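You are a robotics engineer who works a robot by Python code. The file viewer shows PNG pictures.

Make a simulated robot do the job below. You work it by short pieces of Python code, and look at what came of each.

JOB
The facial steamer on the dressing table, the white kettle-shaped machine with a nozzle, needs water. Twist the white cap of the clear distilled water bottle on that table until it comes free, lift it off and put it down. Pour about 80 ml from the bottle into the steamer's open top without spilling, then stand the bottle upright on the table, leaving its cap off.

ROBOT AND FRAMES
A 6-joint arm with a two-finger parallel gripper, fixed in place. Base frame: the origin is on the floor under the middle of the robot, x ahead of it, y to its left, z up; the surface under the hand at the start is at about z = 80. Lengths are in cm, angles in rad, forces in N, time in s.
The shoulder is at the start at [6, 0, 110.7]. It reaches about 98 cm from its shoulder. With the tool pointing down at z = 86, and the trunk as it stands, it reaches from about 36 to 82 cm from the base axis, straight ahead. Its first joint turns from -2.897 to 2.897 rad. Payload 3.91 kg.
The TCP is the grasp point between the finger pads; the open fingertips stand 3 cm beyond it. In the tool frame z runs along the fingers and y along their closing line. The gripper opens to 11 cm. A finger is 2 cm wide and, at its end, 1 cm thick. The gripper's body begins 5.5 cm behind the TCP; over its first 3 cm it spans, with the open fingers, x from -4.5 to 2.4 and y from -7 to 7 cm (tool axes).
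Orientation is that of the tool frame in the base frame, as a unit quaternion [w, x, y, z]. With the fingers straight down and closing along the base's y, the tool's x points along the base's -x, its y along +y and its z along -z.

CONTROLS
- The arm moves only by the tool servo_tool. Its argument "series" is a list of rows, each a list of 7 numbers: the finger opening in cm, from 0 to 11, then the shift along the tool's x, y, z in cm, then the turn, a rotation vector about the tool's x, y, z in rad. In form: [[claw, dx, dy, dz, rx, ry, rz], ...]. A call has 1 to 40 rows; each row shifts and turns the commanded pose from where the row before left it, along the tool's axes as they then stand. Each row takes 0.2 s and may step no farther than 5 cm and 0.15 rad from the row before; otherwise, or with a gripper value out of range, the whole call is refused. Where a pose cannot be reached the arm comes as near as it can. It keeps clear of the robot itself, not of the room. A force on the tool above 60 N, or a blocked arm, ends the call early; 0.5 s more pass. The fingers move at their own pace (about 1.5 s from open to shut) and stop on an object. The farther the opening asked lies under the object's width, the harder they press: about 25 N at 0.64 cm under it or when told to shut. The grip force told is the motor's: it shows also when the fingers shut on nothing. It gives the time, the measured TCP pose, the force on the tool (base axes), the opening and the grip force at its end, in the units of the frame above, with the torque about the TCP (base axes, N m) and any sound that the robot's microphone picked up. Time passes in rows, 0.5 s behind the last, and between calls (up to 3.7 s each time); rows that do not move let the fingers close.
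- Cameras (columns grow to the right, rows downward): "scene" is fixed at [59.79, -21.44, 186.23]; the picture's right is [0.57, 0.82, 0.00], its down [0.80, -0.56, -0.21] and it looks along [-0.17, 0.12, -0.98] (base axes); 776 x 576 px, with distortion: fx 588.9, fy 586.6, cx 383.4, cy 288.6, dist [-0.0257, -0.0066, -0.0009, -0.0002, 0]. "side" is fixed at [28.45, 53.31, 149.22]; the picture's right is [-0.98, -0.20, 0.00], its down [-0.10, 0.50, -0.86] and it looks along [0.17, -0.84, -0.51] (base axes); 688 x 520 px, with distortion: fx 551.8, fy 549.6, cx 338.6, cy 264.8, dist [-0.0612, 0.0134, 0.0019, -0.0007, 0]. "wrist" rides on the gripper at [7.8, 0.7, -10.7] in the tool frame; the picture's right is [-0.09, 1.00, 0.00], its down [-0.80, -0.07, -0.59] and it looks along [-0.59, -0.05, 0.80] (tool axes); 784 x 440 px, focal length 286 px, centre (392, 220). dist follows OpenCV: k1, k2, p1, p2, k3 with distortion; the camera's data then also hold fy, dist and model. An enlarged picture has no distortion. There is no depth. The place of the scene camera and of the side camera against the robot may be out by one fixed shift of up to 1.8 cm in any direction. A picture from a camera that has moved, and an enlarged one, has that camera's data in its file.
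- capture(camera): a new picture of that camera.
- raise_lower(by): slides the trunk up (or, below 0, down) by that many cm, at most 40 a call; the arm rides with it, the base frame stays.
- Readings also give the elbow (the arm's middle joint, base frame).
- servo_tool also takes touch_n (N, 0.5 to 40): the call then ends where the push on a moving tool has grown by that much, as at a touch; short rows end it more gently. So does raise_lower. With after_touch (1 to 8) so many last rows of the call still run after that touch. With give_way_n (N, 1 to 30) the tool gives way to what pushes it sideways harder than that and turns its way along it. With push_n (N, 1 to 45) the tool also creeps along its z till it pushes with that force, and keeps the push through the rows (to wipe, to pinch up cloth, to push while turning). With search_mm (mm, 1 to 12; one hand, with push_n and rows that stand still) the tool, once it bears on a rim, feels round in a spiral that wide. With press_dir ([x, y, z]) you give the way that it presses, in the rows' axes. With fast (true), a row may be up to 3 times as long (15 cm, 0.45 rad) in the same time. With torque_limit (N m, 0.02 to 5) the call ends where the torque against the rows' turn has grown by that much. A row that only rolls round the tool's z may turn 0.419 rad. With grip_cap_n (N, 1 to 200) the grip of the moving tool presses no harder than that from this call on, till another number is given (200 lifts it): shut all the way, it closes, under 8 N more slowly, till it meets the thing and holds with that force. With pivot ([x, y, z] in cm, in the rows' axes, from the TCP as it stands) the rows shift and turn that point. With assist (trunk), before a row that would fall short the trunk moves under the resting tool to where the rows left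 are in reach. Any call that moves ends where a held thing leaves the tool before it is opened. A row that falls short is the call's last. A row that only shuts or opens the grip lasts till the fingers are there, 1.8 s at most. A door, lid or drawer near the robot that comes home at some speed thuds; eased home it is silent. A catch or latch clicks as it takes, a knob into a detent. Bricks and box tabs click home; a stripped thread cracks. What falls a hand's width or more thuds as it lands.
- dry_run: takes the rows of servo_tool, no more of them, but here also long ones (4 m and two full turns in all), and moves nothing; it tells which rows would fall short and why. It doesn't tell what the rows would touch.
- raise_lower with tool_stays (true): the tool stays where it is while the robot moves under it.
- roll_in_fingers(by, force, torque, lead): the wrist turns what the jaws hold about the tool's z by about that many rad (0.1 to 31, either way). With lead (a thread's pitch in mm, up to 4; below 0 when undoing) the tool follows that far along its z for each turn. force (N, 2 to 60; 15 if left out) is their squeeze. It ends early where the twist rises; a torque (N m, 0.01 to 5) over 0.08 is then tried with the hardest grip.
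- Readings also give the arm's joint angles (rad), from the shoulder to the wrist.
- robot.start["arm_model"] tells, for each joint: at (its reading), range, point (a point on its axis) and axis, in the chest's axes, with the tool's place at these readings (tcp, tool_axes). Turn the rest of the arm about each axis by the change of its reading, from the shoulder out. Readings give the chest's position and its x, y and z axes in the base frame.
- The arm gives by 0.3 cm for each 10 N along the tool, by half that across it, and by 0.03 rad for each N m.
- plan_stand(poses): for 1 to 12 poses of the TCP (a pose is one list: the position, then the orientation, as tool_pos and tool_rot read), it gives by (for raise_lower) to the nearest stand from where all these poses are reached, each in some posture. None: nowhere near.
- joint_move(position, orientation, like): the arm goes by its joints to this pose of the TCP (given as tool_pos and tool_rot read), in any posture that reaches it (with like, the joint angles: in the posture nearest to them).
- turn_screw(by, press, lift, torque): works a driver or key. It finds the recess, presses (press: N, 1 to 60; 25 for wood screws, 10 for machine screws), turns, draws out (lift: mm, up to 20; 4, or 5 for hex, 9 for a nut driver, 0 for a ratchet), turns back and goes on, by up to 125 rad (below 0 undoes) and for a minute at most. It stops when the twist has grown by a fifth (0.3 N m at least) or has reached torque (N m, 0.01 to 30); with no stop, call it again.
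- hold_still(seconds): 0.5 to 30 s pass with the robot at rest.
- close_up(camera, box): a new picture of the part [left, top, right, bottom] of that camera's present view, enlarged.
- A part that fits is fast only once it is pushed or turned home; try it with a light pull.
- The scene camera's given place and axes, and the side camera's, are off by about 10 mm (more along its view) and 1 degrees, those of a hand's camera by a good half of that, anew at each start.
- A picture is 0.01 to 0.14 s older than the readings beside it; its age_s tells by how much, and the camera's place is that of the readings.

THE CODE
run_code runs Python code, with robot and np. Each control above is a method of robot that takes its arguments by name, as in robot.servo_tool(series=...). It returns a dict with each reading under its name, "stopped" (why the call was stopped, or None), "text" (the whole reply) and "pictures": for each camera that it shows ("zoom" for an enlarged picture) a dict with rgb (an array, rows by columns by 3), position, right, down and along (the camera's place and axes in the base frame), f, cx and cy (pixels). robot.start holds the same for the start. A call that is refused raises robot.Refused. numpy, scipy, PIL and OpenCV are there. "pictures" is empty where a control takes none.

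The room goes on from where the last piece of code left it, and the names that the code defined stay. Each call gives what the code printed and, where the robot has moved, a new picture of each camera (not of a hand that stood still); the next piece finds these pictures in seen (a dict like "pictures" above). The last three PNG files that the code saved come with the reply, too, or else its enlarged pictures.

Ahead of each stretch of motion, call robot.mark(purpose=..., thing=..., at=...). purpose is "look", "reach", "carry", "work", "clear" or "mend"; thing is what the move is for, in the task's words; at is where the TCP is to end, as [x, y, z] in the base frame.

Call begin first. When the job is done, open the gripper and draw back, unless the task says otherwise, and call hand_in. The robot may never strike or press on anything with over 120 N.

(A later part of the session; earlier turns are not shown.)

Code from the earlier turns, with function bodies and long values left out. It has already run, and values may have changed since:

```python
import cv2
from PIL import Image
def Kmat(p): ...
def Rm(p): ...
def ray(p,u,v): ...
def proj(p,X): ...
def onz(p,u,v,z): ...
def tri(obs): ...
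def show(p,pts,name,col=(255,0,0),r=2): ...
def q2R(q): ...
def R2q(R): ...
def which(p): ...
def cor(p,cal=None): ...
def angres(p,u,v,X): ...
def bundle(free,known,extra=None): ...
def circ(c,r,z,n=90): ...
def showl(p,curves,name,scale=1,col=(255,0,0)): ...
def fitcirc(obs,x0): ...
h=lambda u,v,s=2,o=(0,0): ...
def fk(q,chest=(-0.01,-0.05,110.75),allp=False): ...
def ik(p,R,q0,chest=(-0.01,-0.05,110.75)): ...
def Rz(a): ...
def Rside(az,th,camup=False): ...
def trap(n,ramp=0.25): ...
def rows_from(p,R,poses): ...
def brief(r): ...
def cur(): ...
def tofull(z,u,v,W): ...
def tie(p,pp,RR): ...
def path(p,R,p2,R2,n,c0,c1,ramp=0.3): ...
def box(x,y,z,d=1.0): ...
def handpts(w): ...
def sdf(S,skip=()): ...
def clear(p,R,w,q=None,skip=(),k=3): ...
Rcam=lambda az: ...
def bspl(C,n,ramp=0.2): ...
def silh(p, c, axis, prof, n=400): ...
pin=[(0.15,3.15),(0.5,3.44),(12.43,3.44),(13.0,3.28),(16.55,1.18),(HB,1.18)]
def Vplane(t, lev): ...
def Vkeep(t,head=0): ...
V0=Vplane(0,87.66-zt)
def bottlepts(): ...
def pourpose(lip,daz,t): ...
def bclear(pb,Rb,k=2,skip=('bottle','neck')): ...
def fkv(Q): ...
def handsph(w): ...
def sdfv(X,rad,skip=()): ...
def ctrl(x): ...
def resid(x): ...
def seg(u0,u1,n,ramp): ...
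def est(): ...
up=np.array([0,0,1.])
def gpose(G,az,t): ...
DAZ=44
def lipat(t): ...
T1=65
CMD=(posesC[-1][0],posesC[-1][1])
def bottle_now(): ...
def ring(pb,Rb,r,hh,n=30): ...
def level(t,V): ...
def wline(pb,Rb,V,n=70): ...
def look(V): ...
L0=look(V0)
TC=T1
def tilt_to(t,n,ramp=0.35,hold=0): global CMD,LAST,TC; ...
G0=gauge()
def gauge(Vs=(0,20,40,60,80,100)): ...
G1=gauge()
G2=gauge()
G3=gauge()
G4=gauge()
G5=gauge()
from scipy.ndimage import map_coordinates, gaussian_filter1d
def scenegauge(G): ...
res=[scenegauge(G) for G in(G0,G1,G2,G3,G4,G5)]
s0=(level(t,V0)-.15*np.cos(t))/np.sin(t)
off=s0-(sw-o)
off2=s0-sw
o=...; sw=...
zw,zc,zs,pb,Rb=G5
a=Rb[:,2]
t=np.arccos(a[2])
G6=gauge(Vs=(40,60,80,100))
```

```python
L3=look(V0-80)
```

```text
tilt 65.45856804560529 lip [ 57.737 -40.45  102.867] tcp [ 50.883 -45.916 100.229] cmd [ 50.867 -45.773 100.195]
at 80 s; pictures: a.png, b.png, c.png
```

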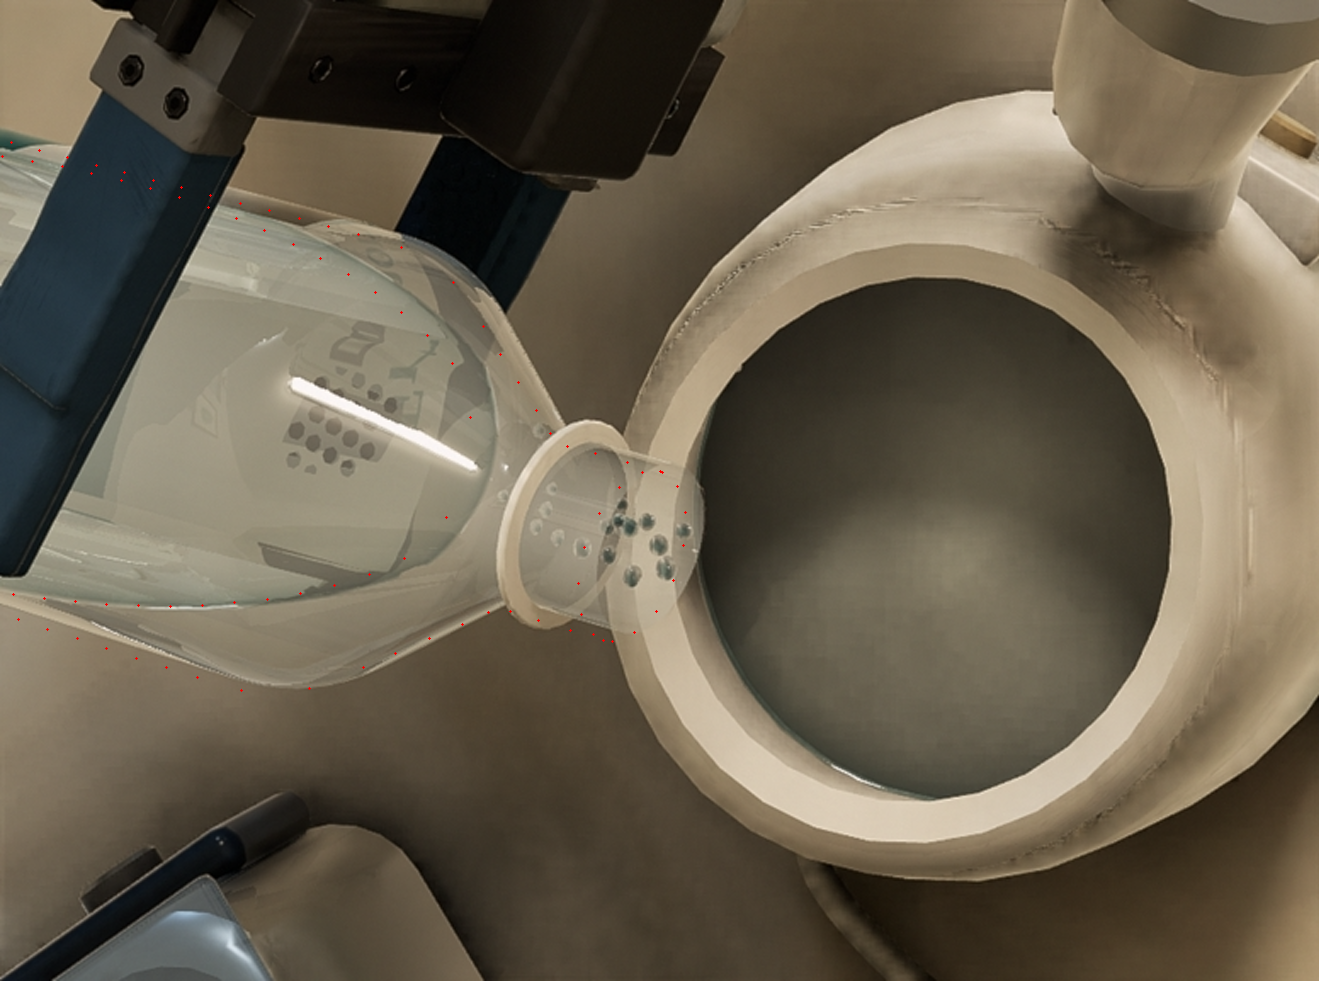

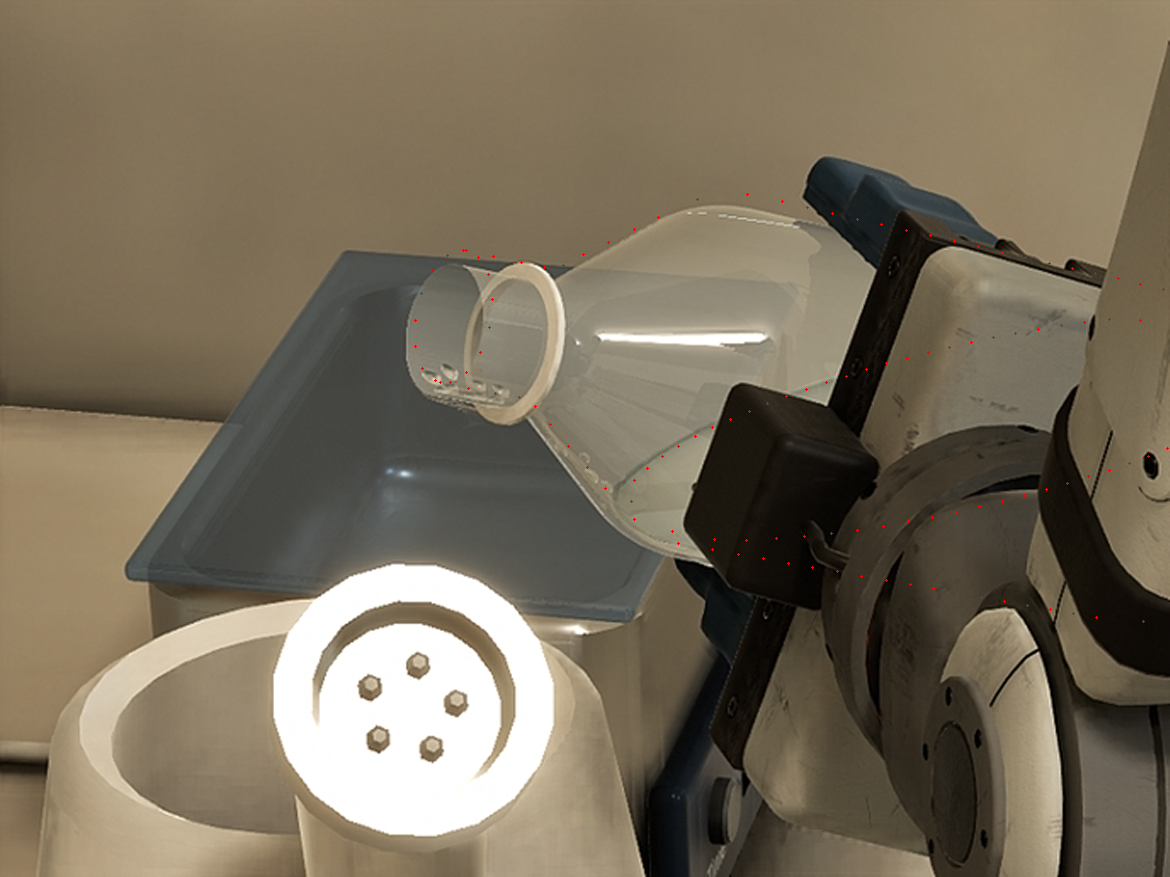

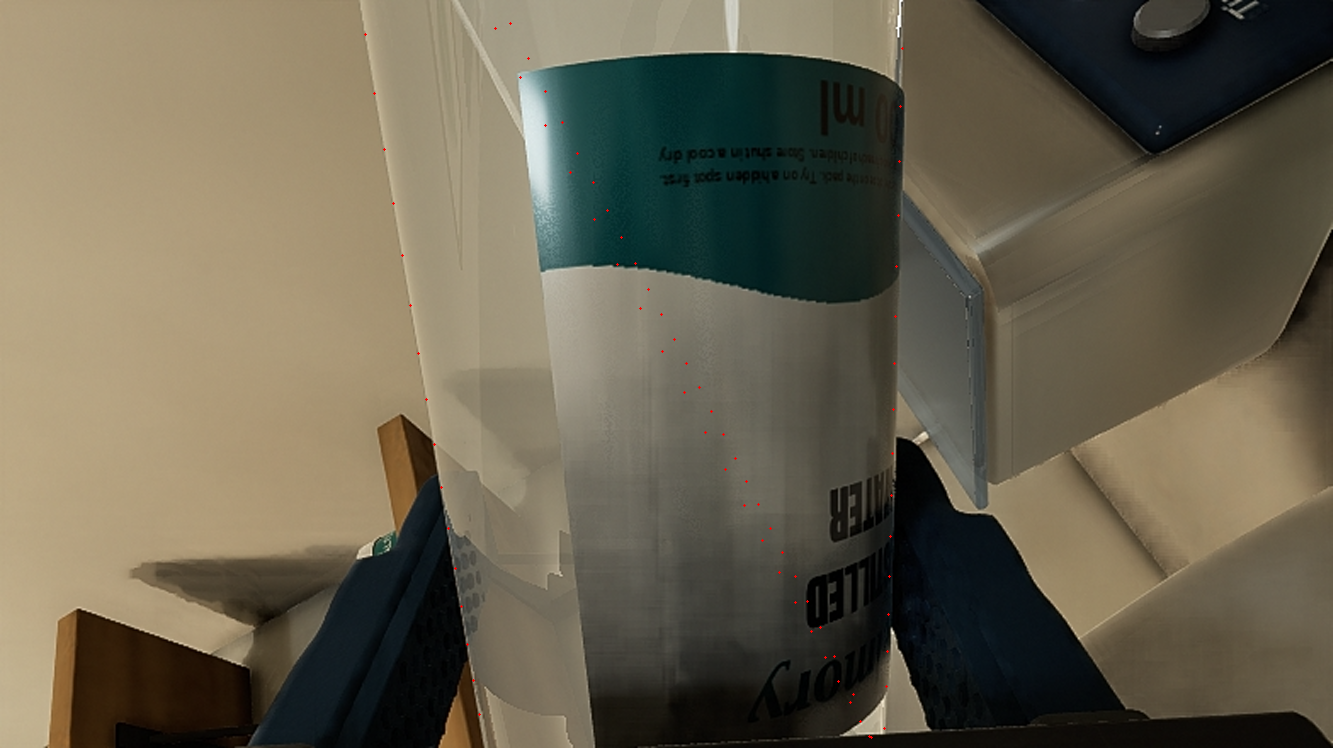

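```python
def wristV(Lk,rows_):
    zc,zs,zw,pb,Rb=Lk; g=zw['rgb'].astype(float).mean(2); out=[]
    a=Rb[:,2]; t=np.arccos(a[2]); c=cor(zw)
    for v,u0 in rows_:
        v=int(v/1.7); u0=int(u0/1.7); pr=gaussian_filter1d(g[v],.8)[u0-6:u0+7]; i=np.argmax(pr); 
        du=0 if i in(0,12) else (pr[i-1]-pr[i+1])/(2*(pr[i-1]-2*pr[i]+pr[i+1])); u=u0-6+i+du
        r=Rb.T@ray(c,u,v); o=Rb.T@(c['position']-pb); A_=r[:2]@r[:2]; b_=o[:2]@r[:2]; l=(-b_-np.sqrt(b_*b_-A_*(o[:2]@o[:2]-3.44**2)))/A_
        X=Rb@(o+l*r); out.append(round(Vplane(t,X[2]),1))
    return out
print('before',wristV(L0,[(20,398),(60,418),(100,438),(145,460),(190,483),(230,503),(275,527)]))
print('after',wristV(L3,[(8,459),(28,470),(50,481),(70,492),(90,502),(105,510)]))
def crop(z,x0,y0,x1,y1,s=5): return cv2.resize(z['rgb'][y0:y1,x0:x1],None,fx=s,fy=s,interpolation=cv2.INTER_CUBIC)
Image.fromarray(crop(L0[1],230,110,520,340)).save('a.png');Image.fromarray(crop(L3[1],230,110,520,340)).save('b.png')
Image.fromarray(cv2.resize(G6[1]['rgb'],None,fx=1.8,fy=1.8,interpolation=cv2.INTER_CUBIC)).save('c.png')
```

```text
before [287.6, 286.4, 285.5, 286.6, 287.8, 287.2, 288.2]
after [223.0, 222.6, 222.6, 222.2, 224.6, 213.7]
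at 80 s; pictures: a.png, b.png, c.png
```

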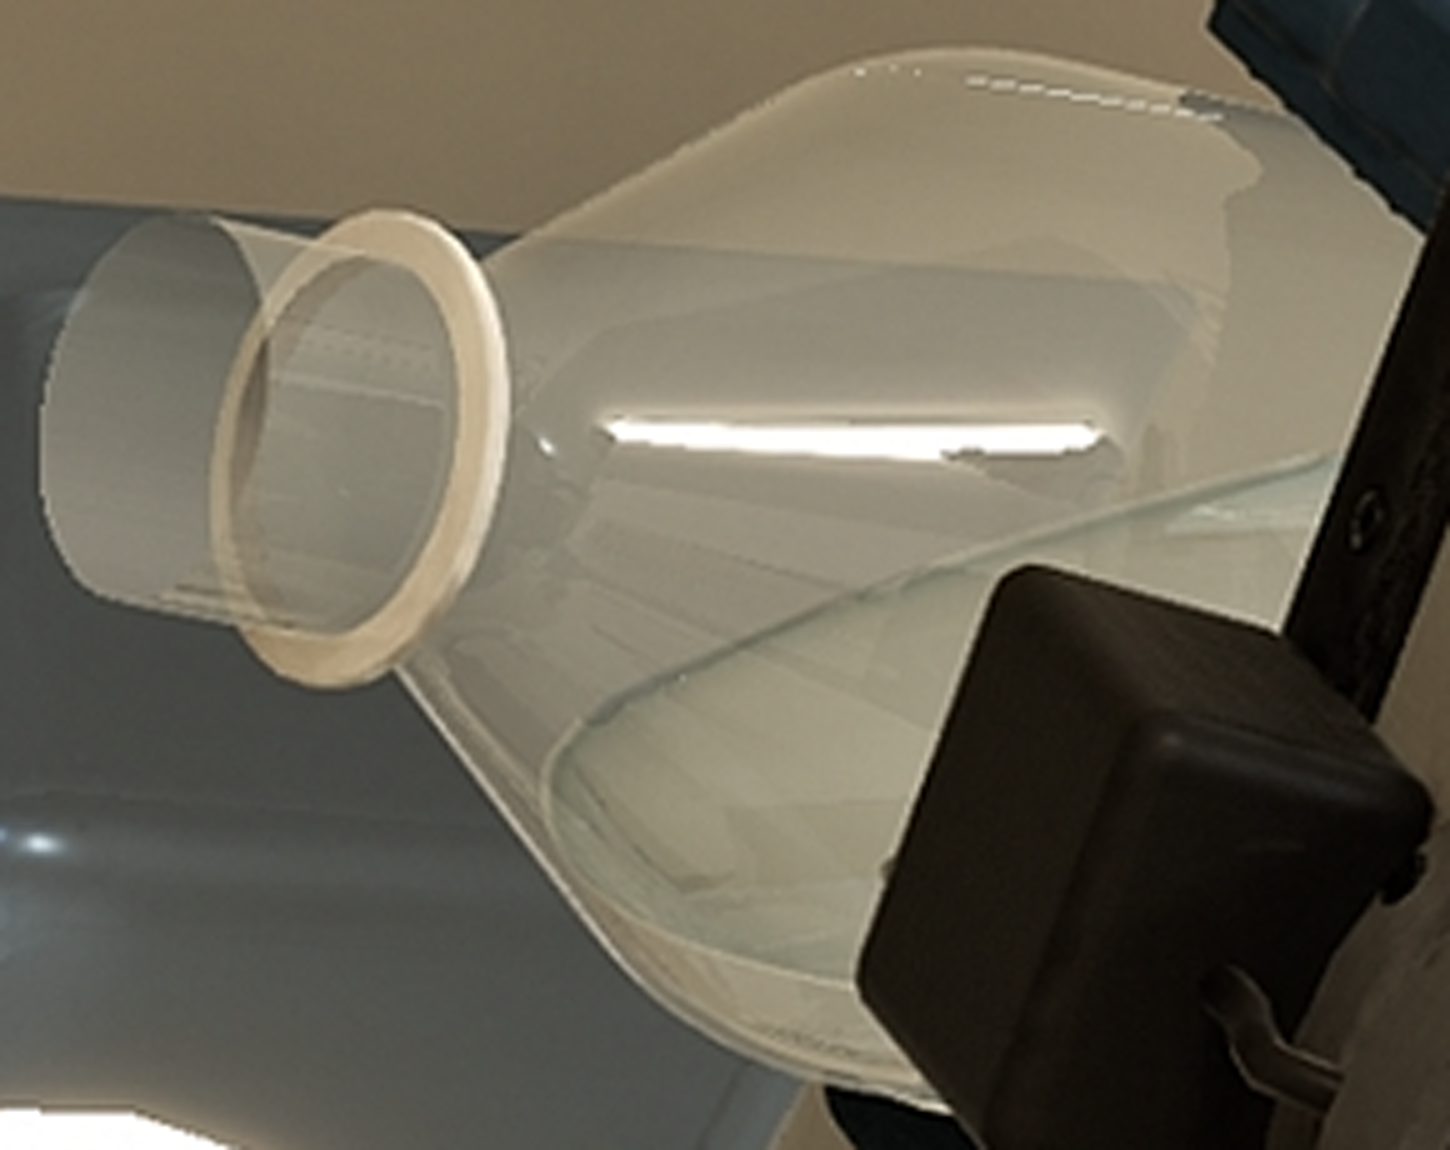

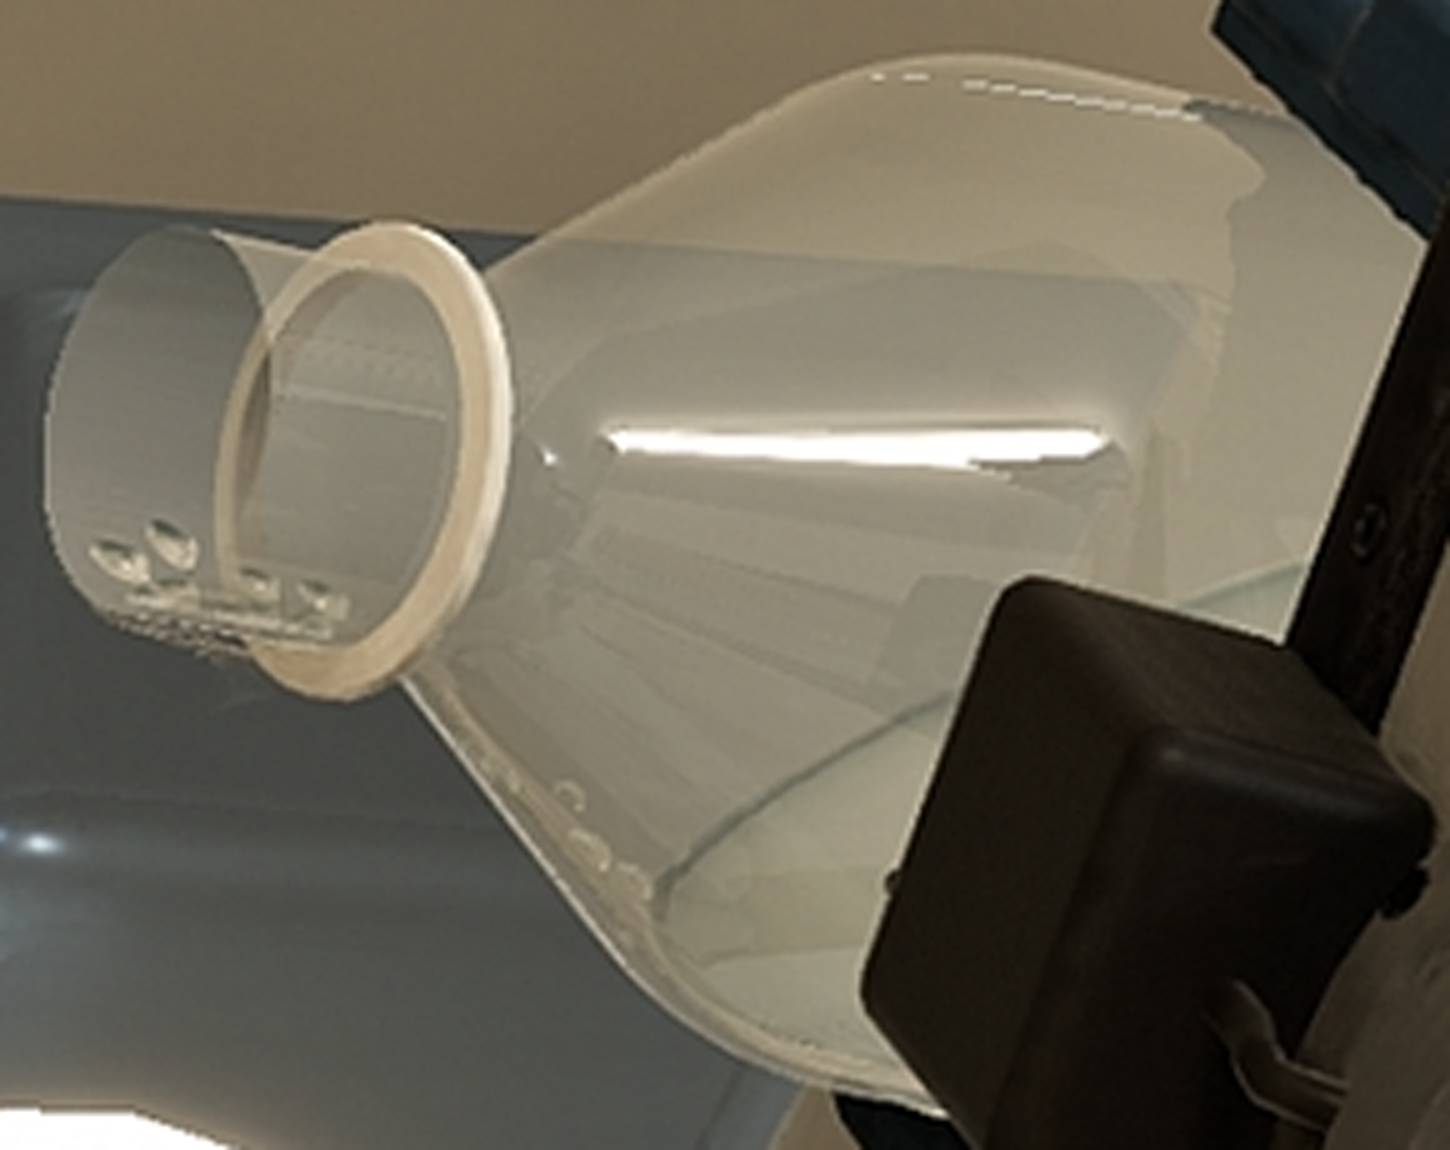

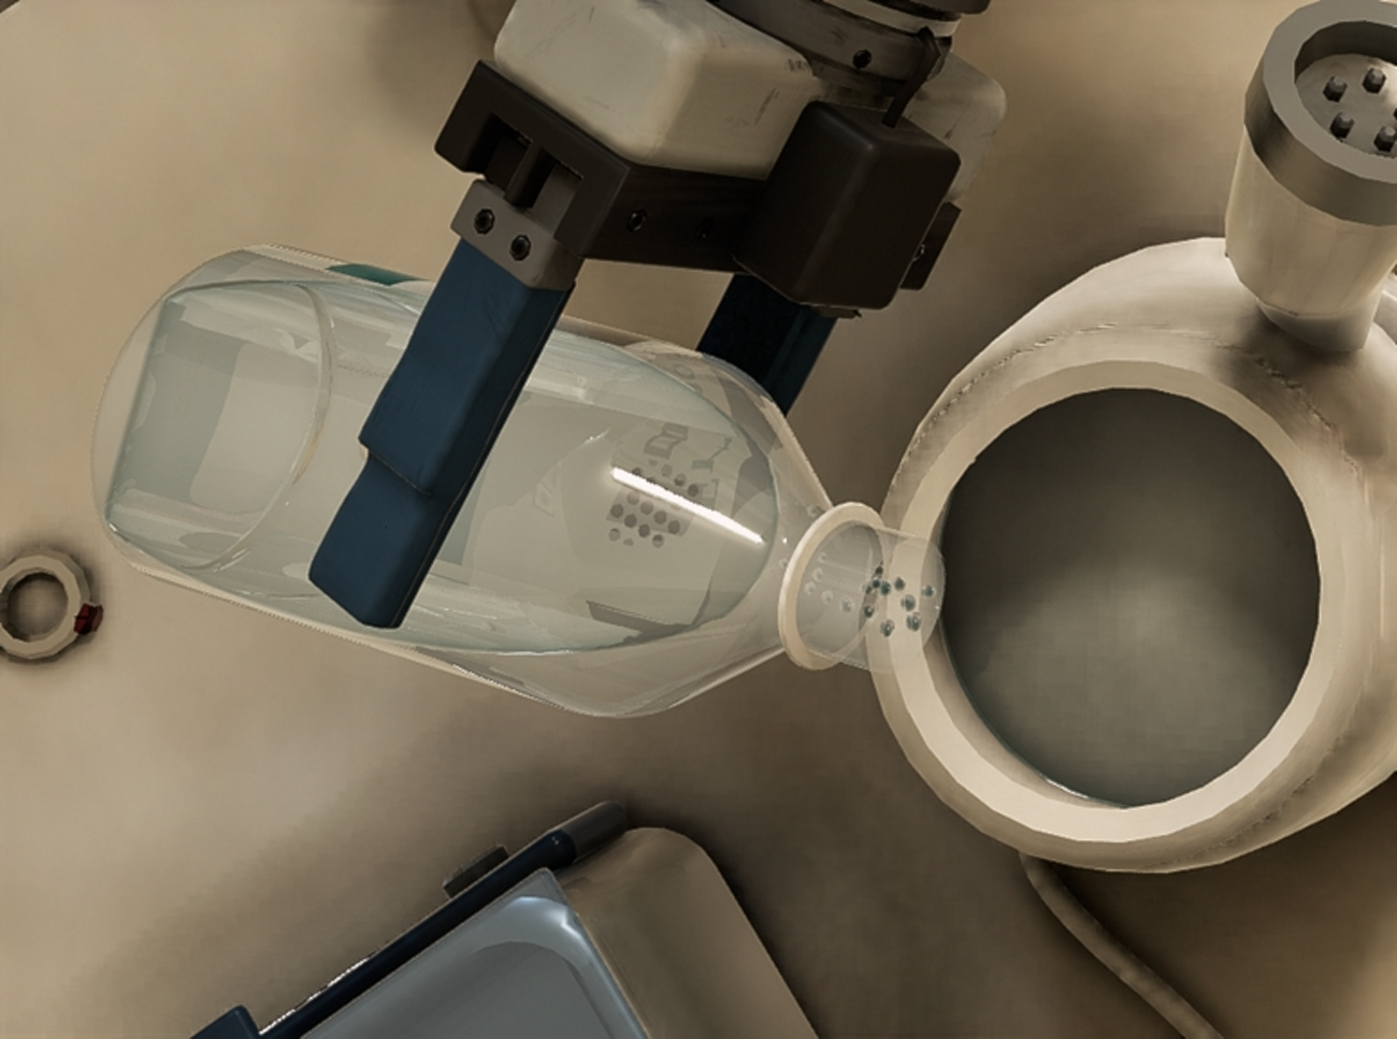

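```python
from scipy.optimize import brentq
def sideV(Lk,pts,collar):
    zc,zs,zw,pb,Rb=Lk; c=cor(zs); t=np.arccos(Rb[2,2])
    off=np.array(h(*collar,5,(230,110)))-proj(c,pb+Rb@[0,0,17.13])[0]; out=[]
    for p in pts:
        u,v=np.array(h(*p,5,(230,110)))-off*0.85
        r=Rb.T@ray(c,u,v); o=Rb.T@(c['position']-pb); ls=np.arange(95,130,.005); X=o+ls[:,None]*r
        ins=(np.hypot(X[:,0],X[:,1])<np.interp(X[:,2],*zip(*pin)))&(X[:,2]>0); Xe=X[np.where(ins)[0][-1]]
        out.append(round(Vplane(t,(Rb@Xe)[2]),1))
    return off,out
print(sideV(L0,[(1320,455),(1150,503),(900,577),(720,652)],(361,449)))
print(sideV(L3,[(1295,565),(1200,597),(930,702),(740,815)],(365,461)))
```

```text
(array([-5.439,  5.249]), [282.9, 281.0, 284.6, 282.7])
(array([-6.963,  7.157]), [218.1, 217.1, 216.6, 212.4])
at 80 s; pictures: none, as the robot has not moved
```

```python
robot.mark(purpose='work',thing='pour distilled water into the facial steamer',at=[51.5,-45.2,100.3])
v=np.array([.6,1.5,2.2,2.5,2.5,2.5,2.3,2.0,1.7,1.4,1.1,.9,.75,.6,.5,.4,.3,.2,.1]); ts=TC+(89.25-TC)*np.cumsum(v)/v.sum()
poses=[pourpose(lipat(x),DAZ,x)[:2]+(0,) for x in ts]
LAST=robot.servo_tool(series=rows_from(*CMD,poses)+[[0,0,0,0,0,0,0]]*15); CMD=poses[-1][:2]; TC=89.25; print(LAST['text'])
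G7=gauge(Vs=(60,80,100,120))
```

```text
clock: 86.4
tool_pos: [51.58, -45.22, 100.28]
tool_rot: [-0.168, 0.165, -0.685, 0.689]
wrist_force: [-0.4, 0.2, -1.8]
mean force: [-0.06, -0.08, -2.44]
torque: [0.07, 0.01, 0.0]
opening: 7.08
gripper_force: 14.6
joint angles: [0.642, 0.827, 0.0, 2.054, 0.466, -1.342, -1.682]
elbow: [31.7, -19.44, 134.9]
joints allow a turn about the tool's z of: [4.538, -1.222]
trunk travel left (down, up): [-53.2, 7.8]
chest position: [0.04, -0.01, 110.63]
chest axes: [[1.0, 0.0, -0.0003], [0.0, 1.0, 0.0001], [0.0003, -0.0001, 1.0]]
tilt 89.54159768508917 model poured 126.30635121601654 lip [ 58.673 -39.582  99.132]
at 88 s; pictures: scene, wrist, side, a.png, b.png, c.png
```

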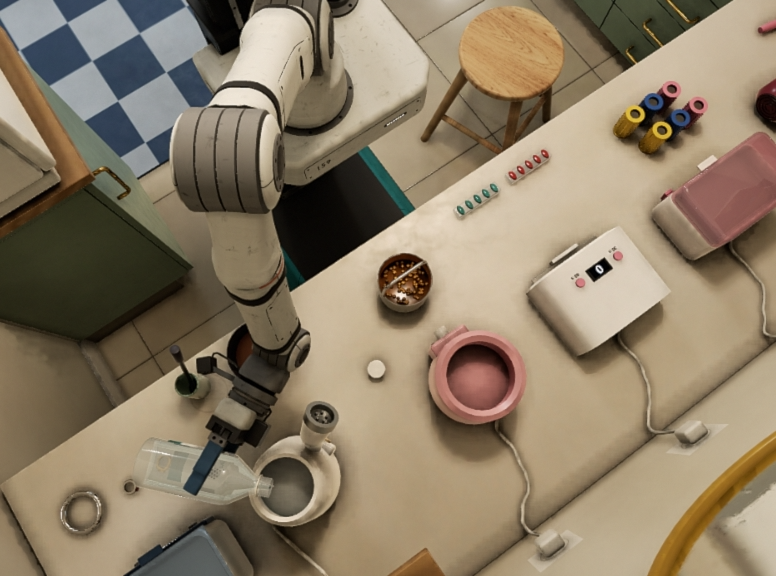

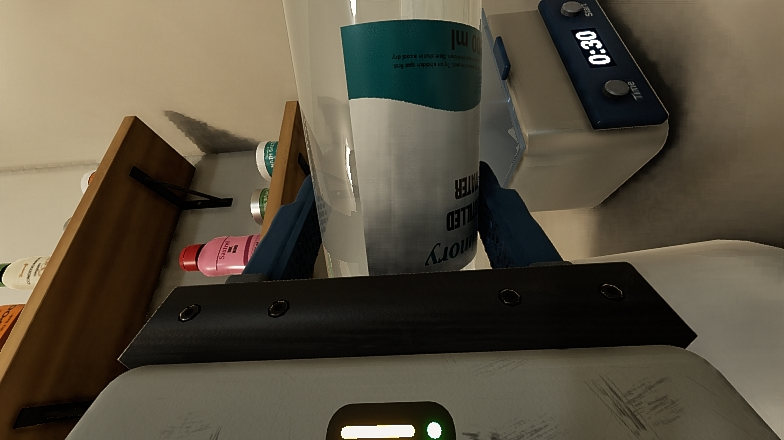

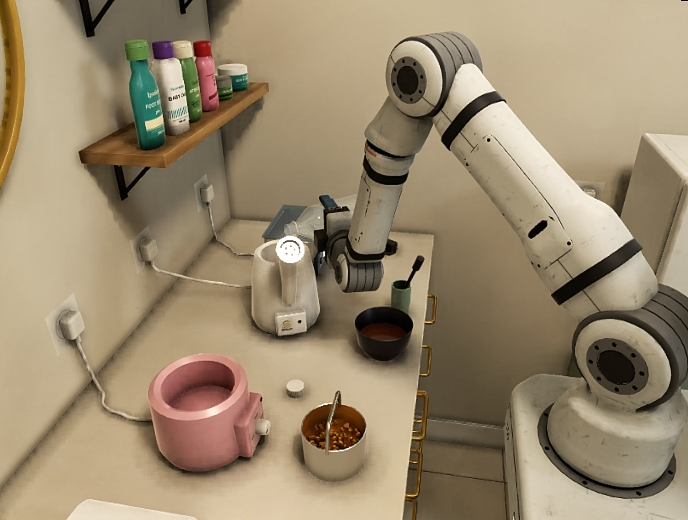

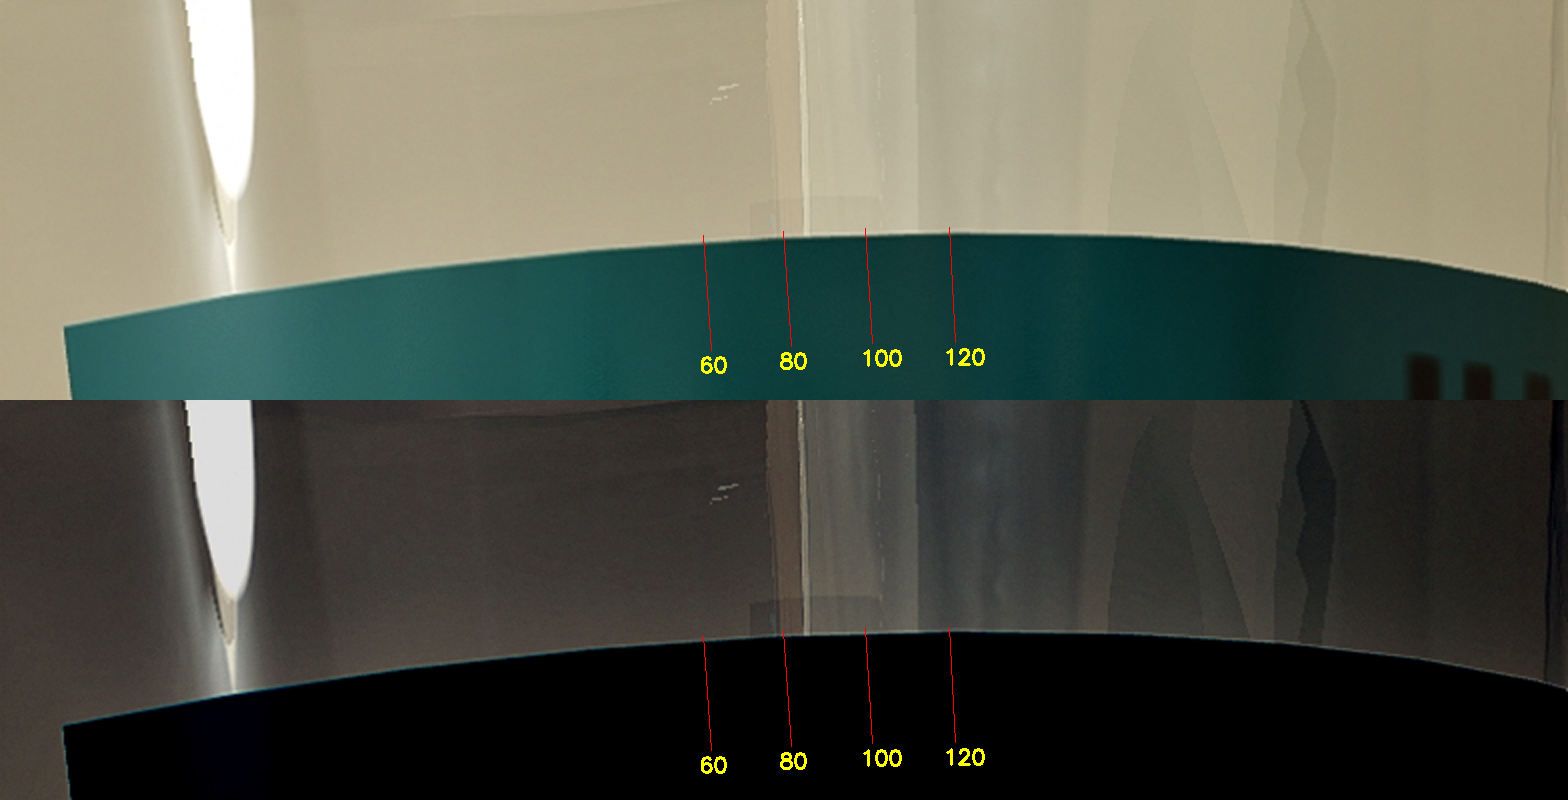

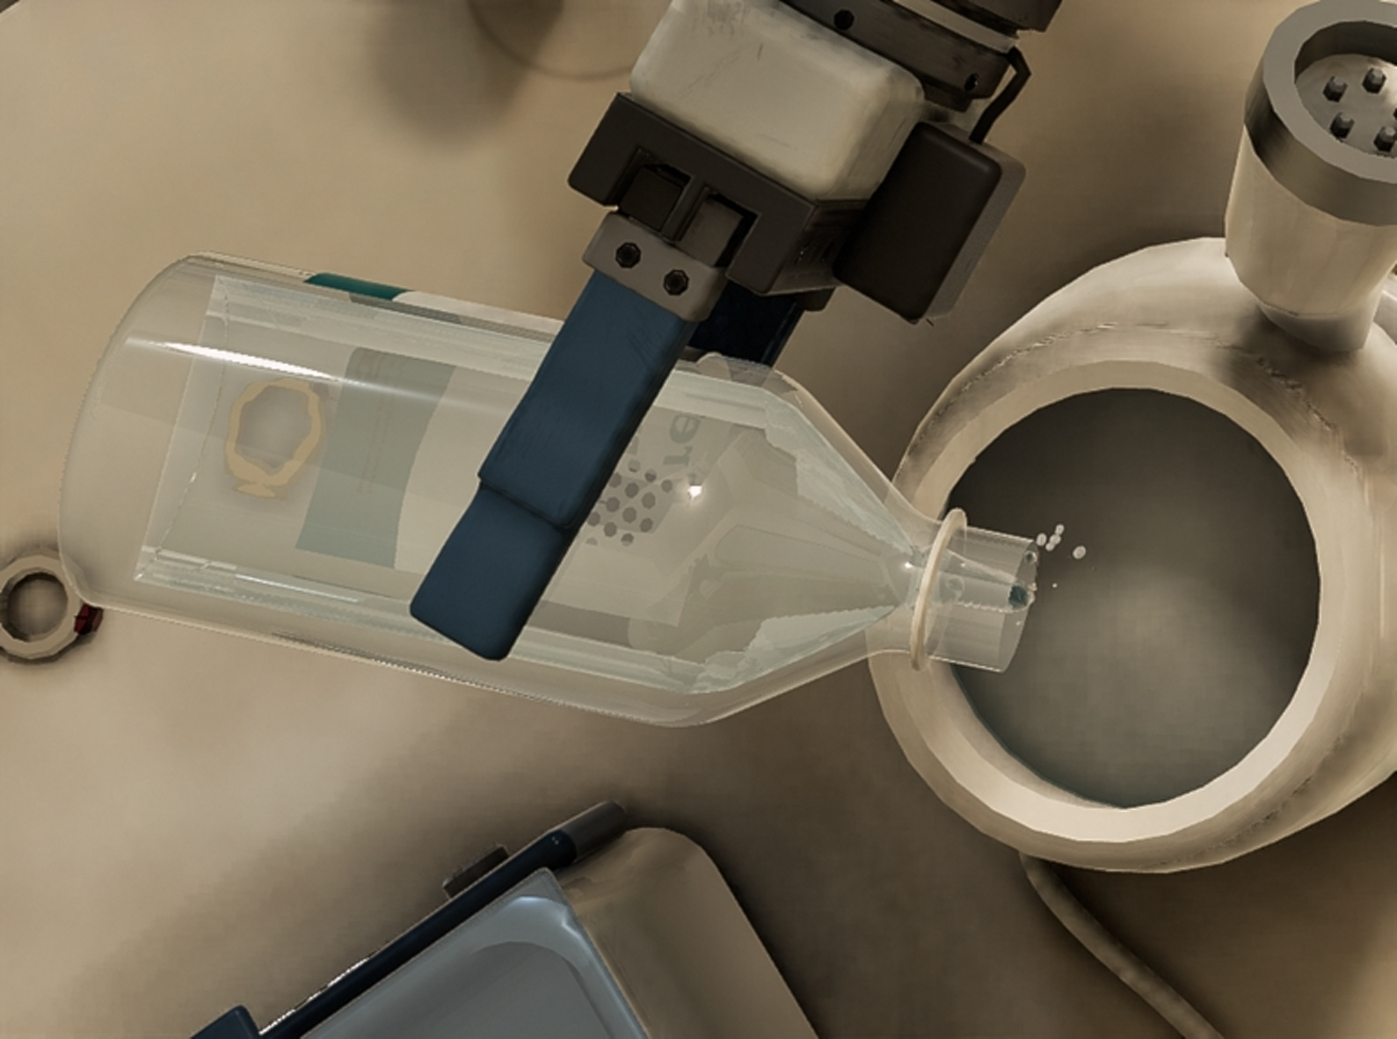

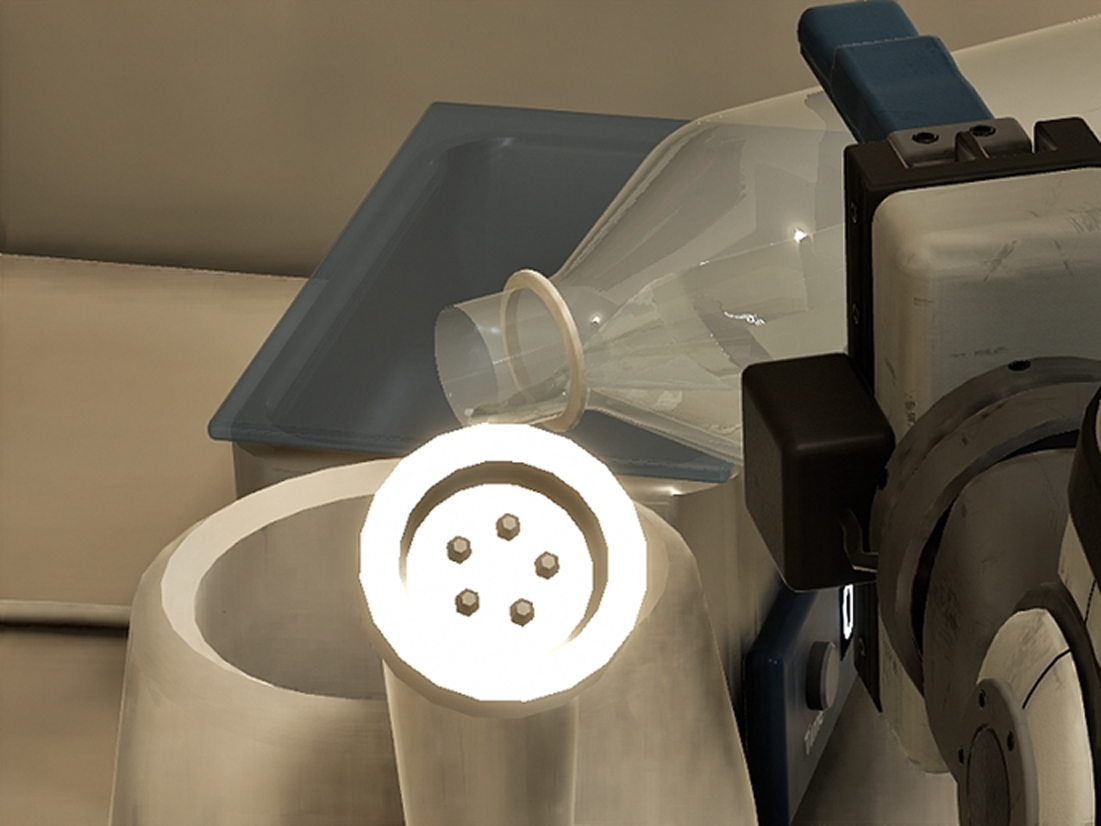

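```python
tilt_to(T1,11)
L4=look(V0-80)
zw=L4[2]; g=zw['rgb'].astype(float).mean(2)
pts=[]
for v in(5,15,25,35,45):
    pr=gaussian_filter1d(g[int(v/1.7)],.8); a0=int(465/1.7); a1=int(520/1.7); pts.append((v,(a0+np.argmax(pr[a0:a1]))*1.7))
print(pts,wristV(L4,pts))
Image.fromarray(crop(L4[1],230,110,520,340)).save('b.png')
```

```text
{'stopped': None, 'clock': 91.8, 'wrist_force': [0.6, 0.2, -2.7], 'mean force': None, 'torque': [0.06, -0.05, 0.01], 'opening': 7.08, 'gripper_force': 14.8} []
tilt 65.35406374071667 lip [ 57.822 -40.36  102.899] tcp [ 50.962 -45.813 100.248] cmd [ 50.867 -45.773 100.195]
[(5, np.float64(470.9)), (15, np.float64(476.0)), (25, np.float64(481.09999999999997)), (35, np.float64(486.2)), (45, np.float64(491.3))] [212.6, 212.4, 211.9, 212.4, 212.7]
at 92 s; pictures: scene, wrist, side, a.png, c.png, b.png
```

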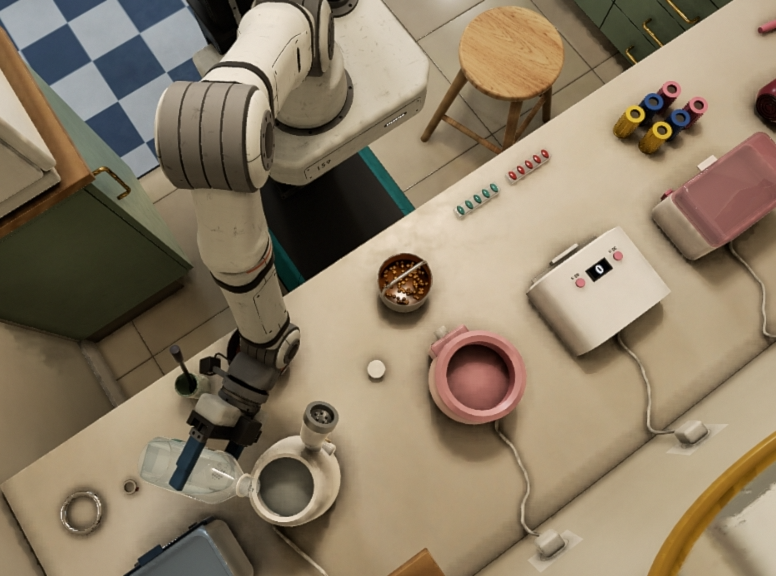

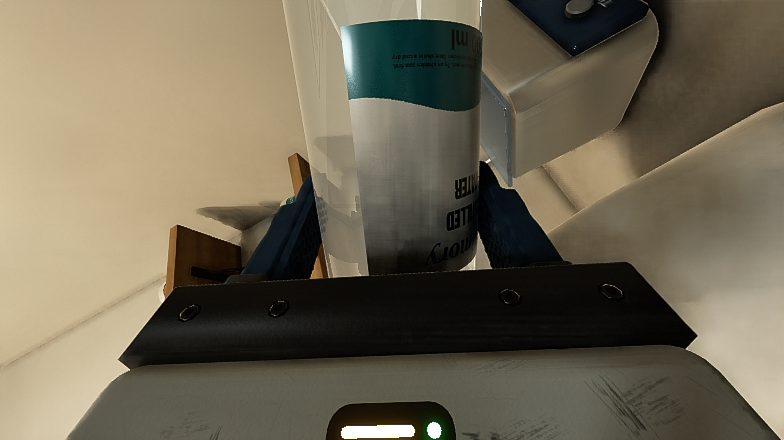

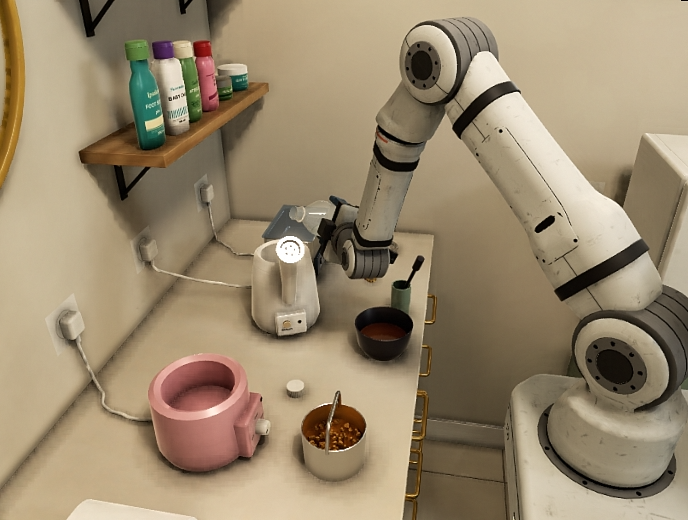

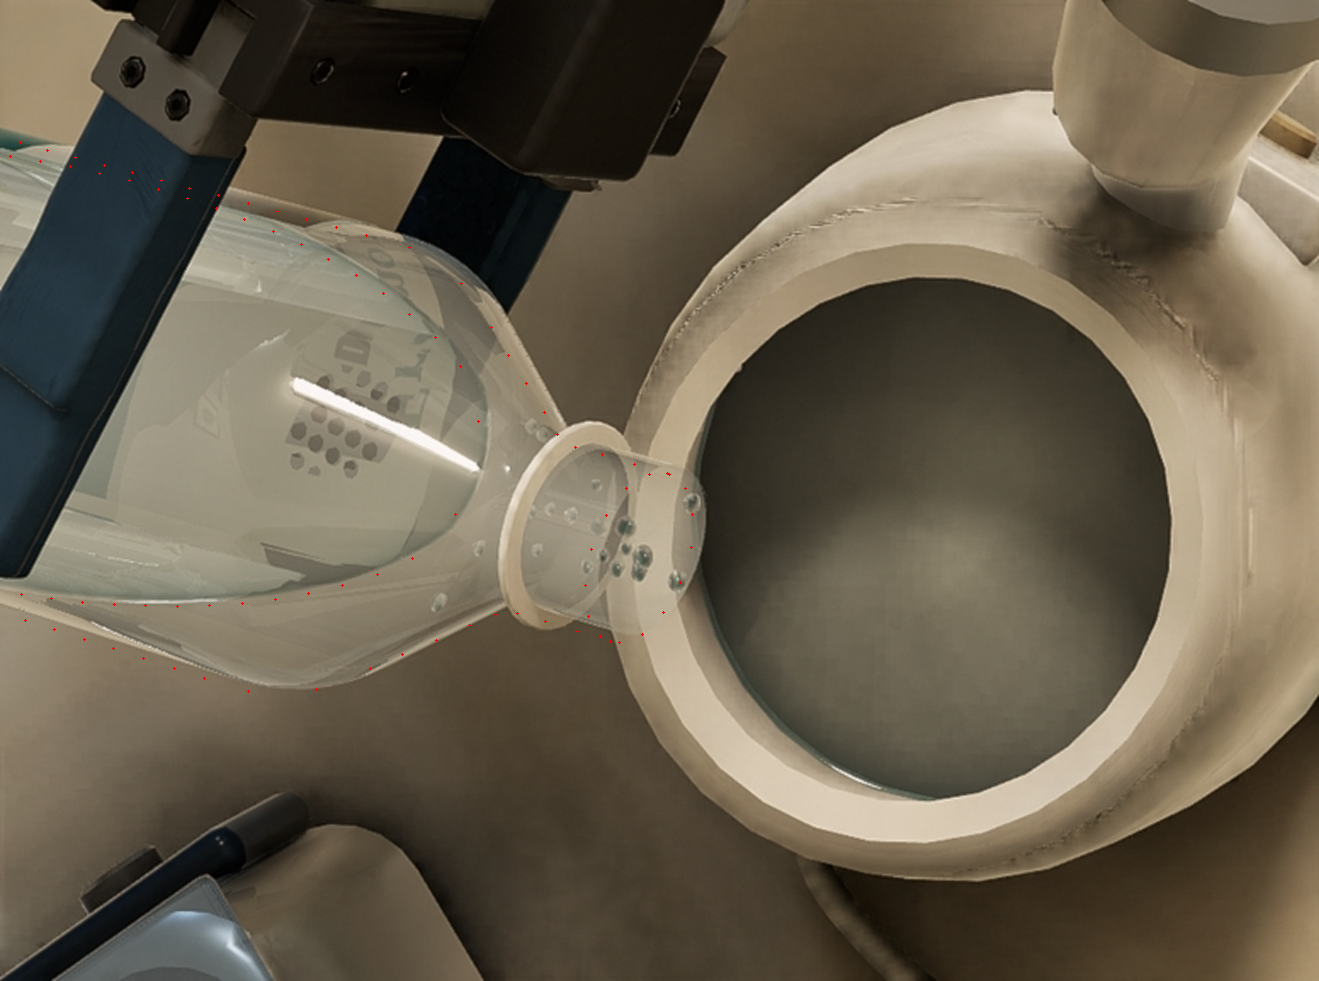

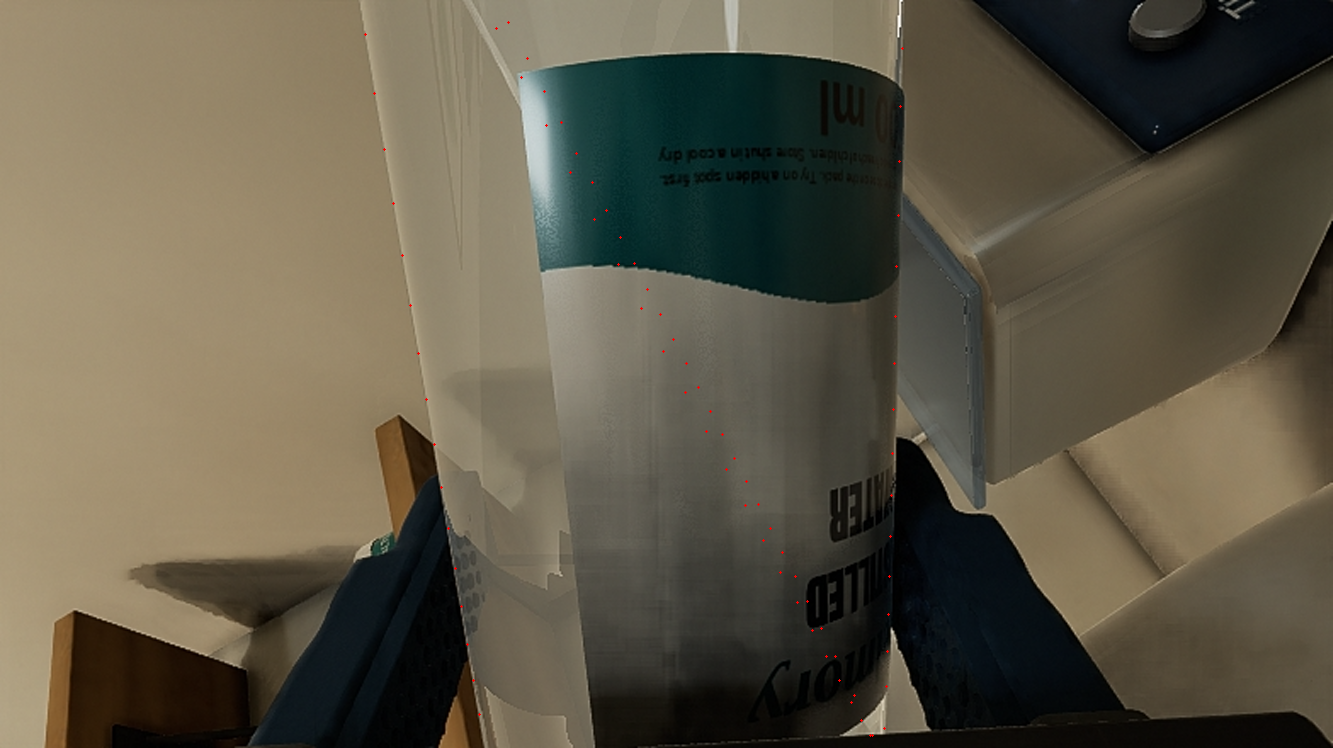

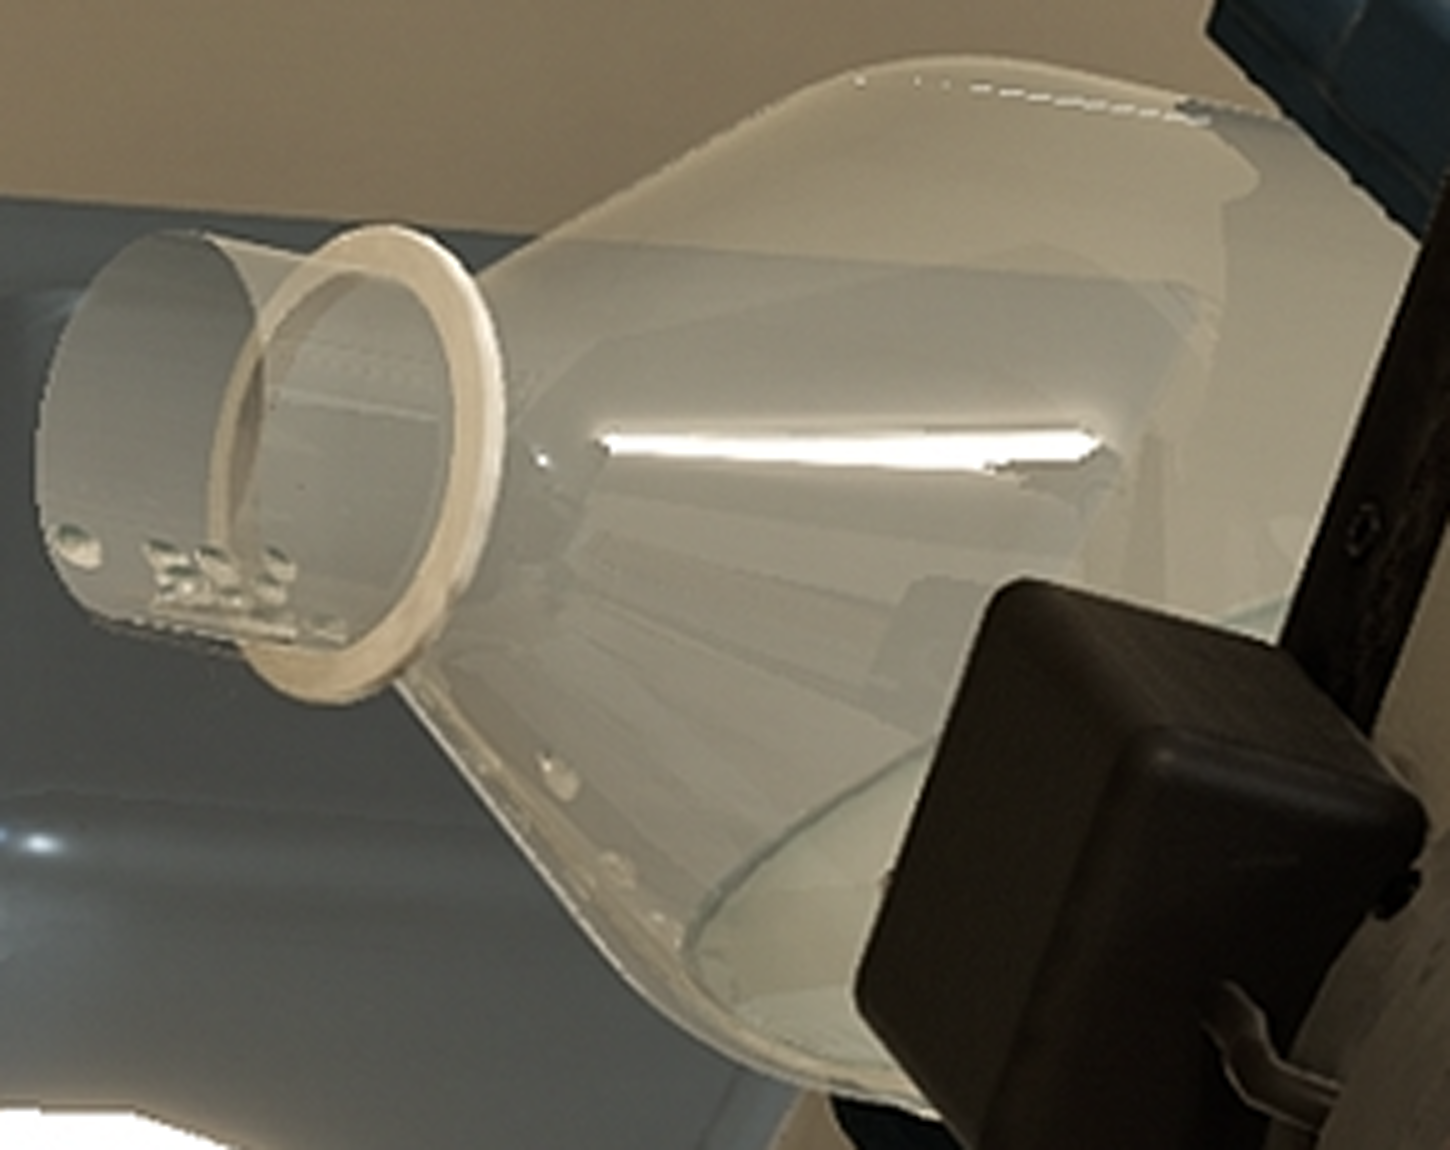

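```python
print(sideV(L4,[(1280,598),(1235,614),(920,745),(760,850)],(357,464)))
```

```text
(array([-5.39,  7.6 ]), [203.3, 202.5, 200.2, 196.6])
at 92 s; pictures: none, as the robot has not moved
```

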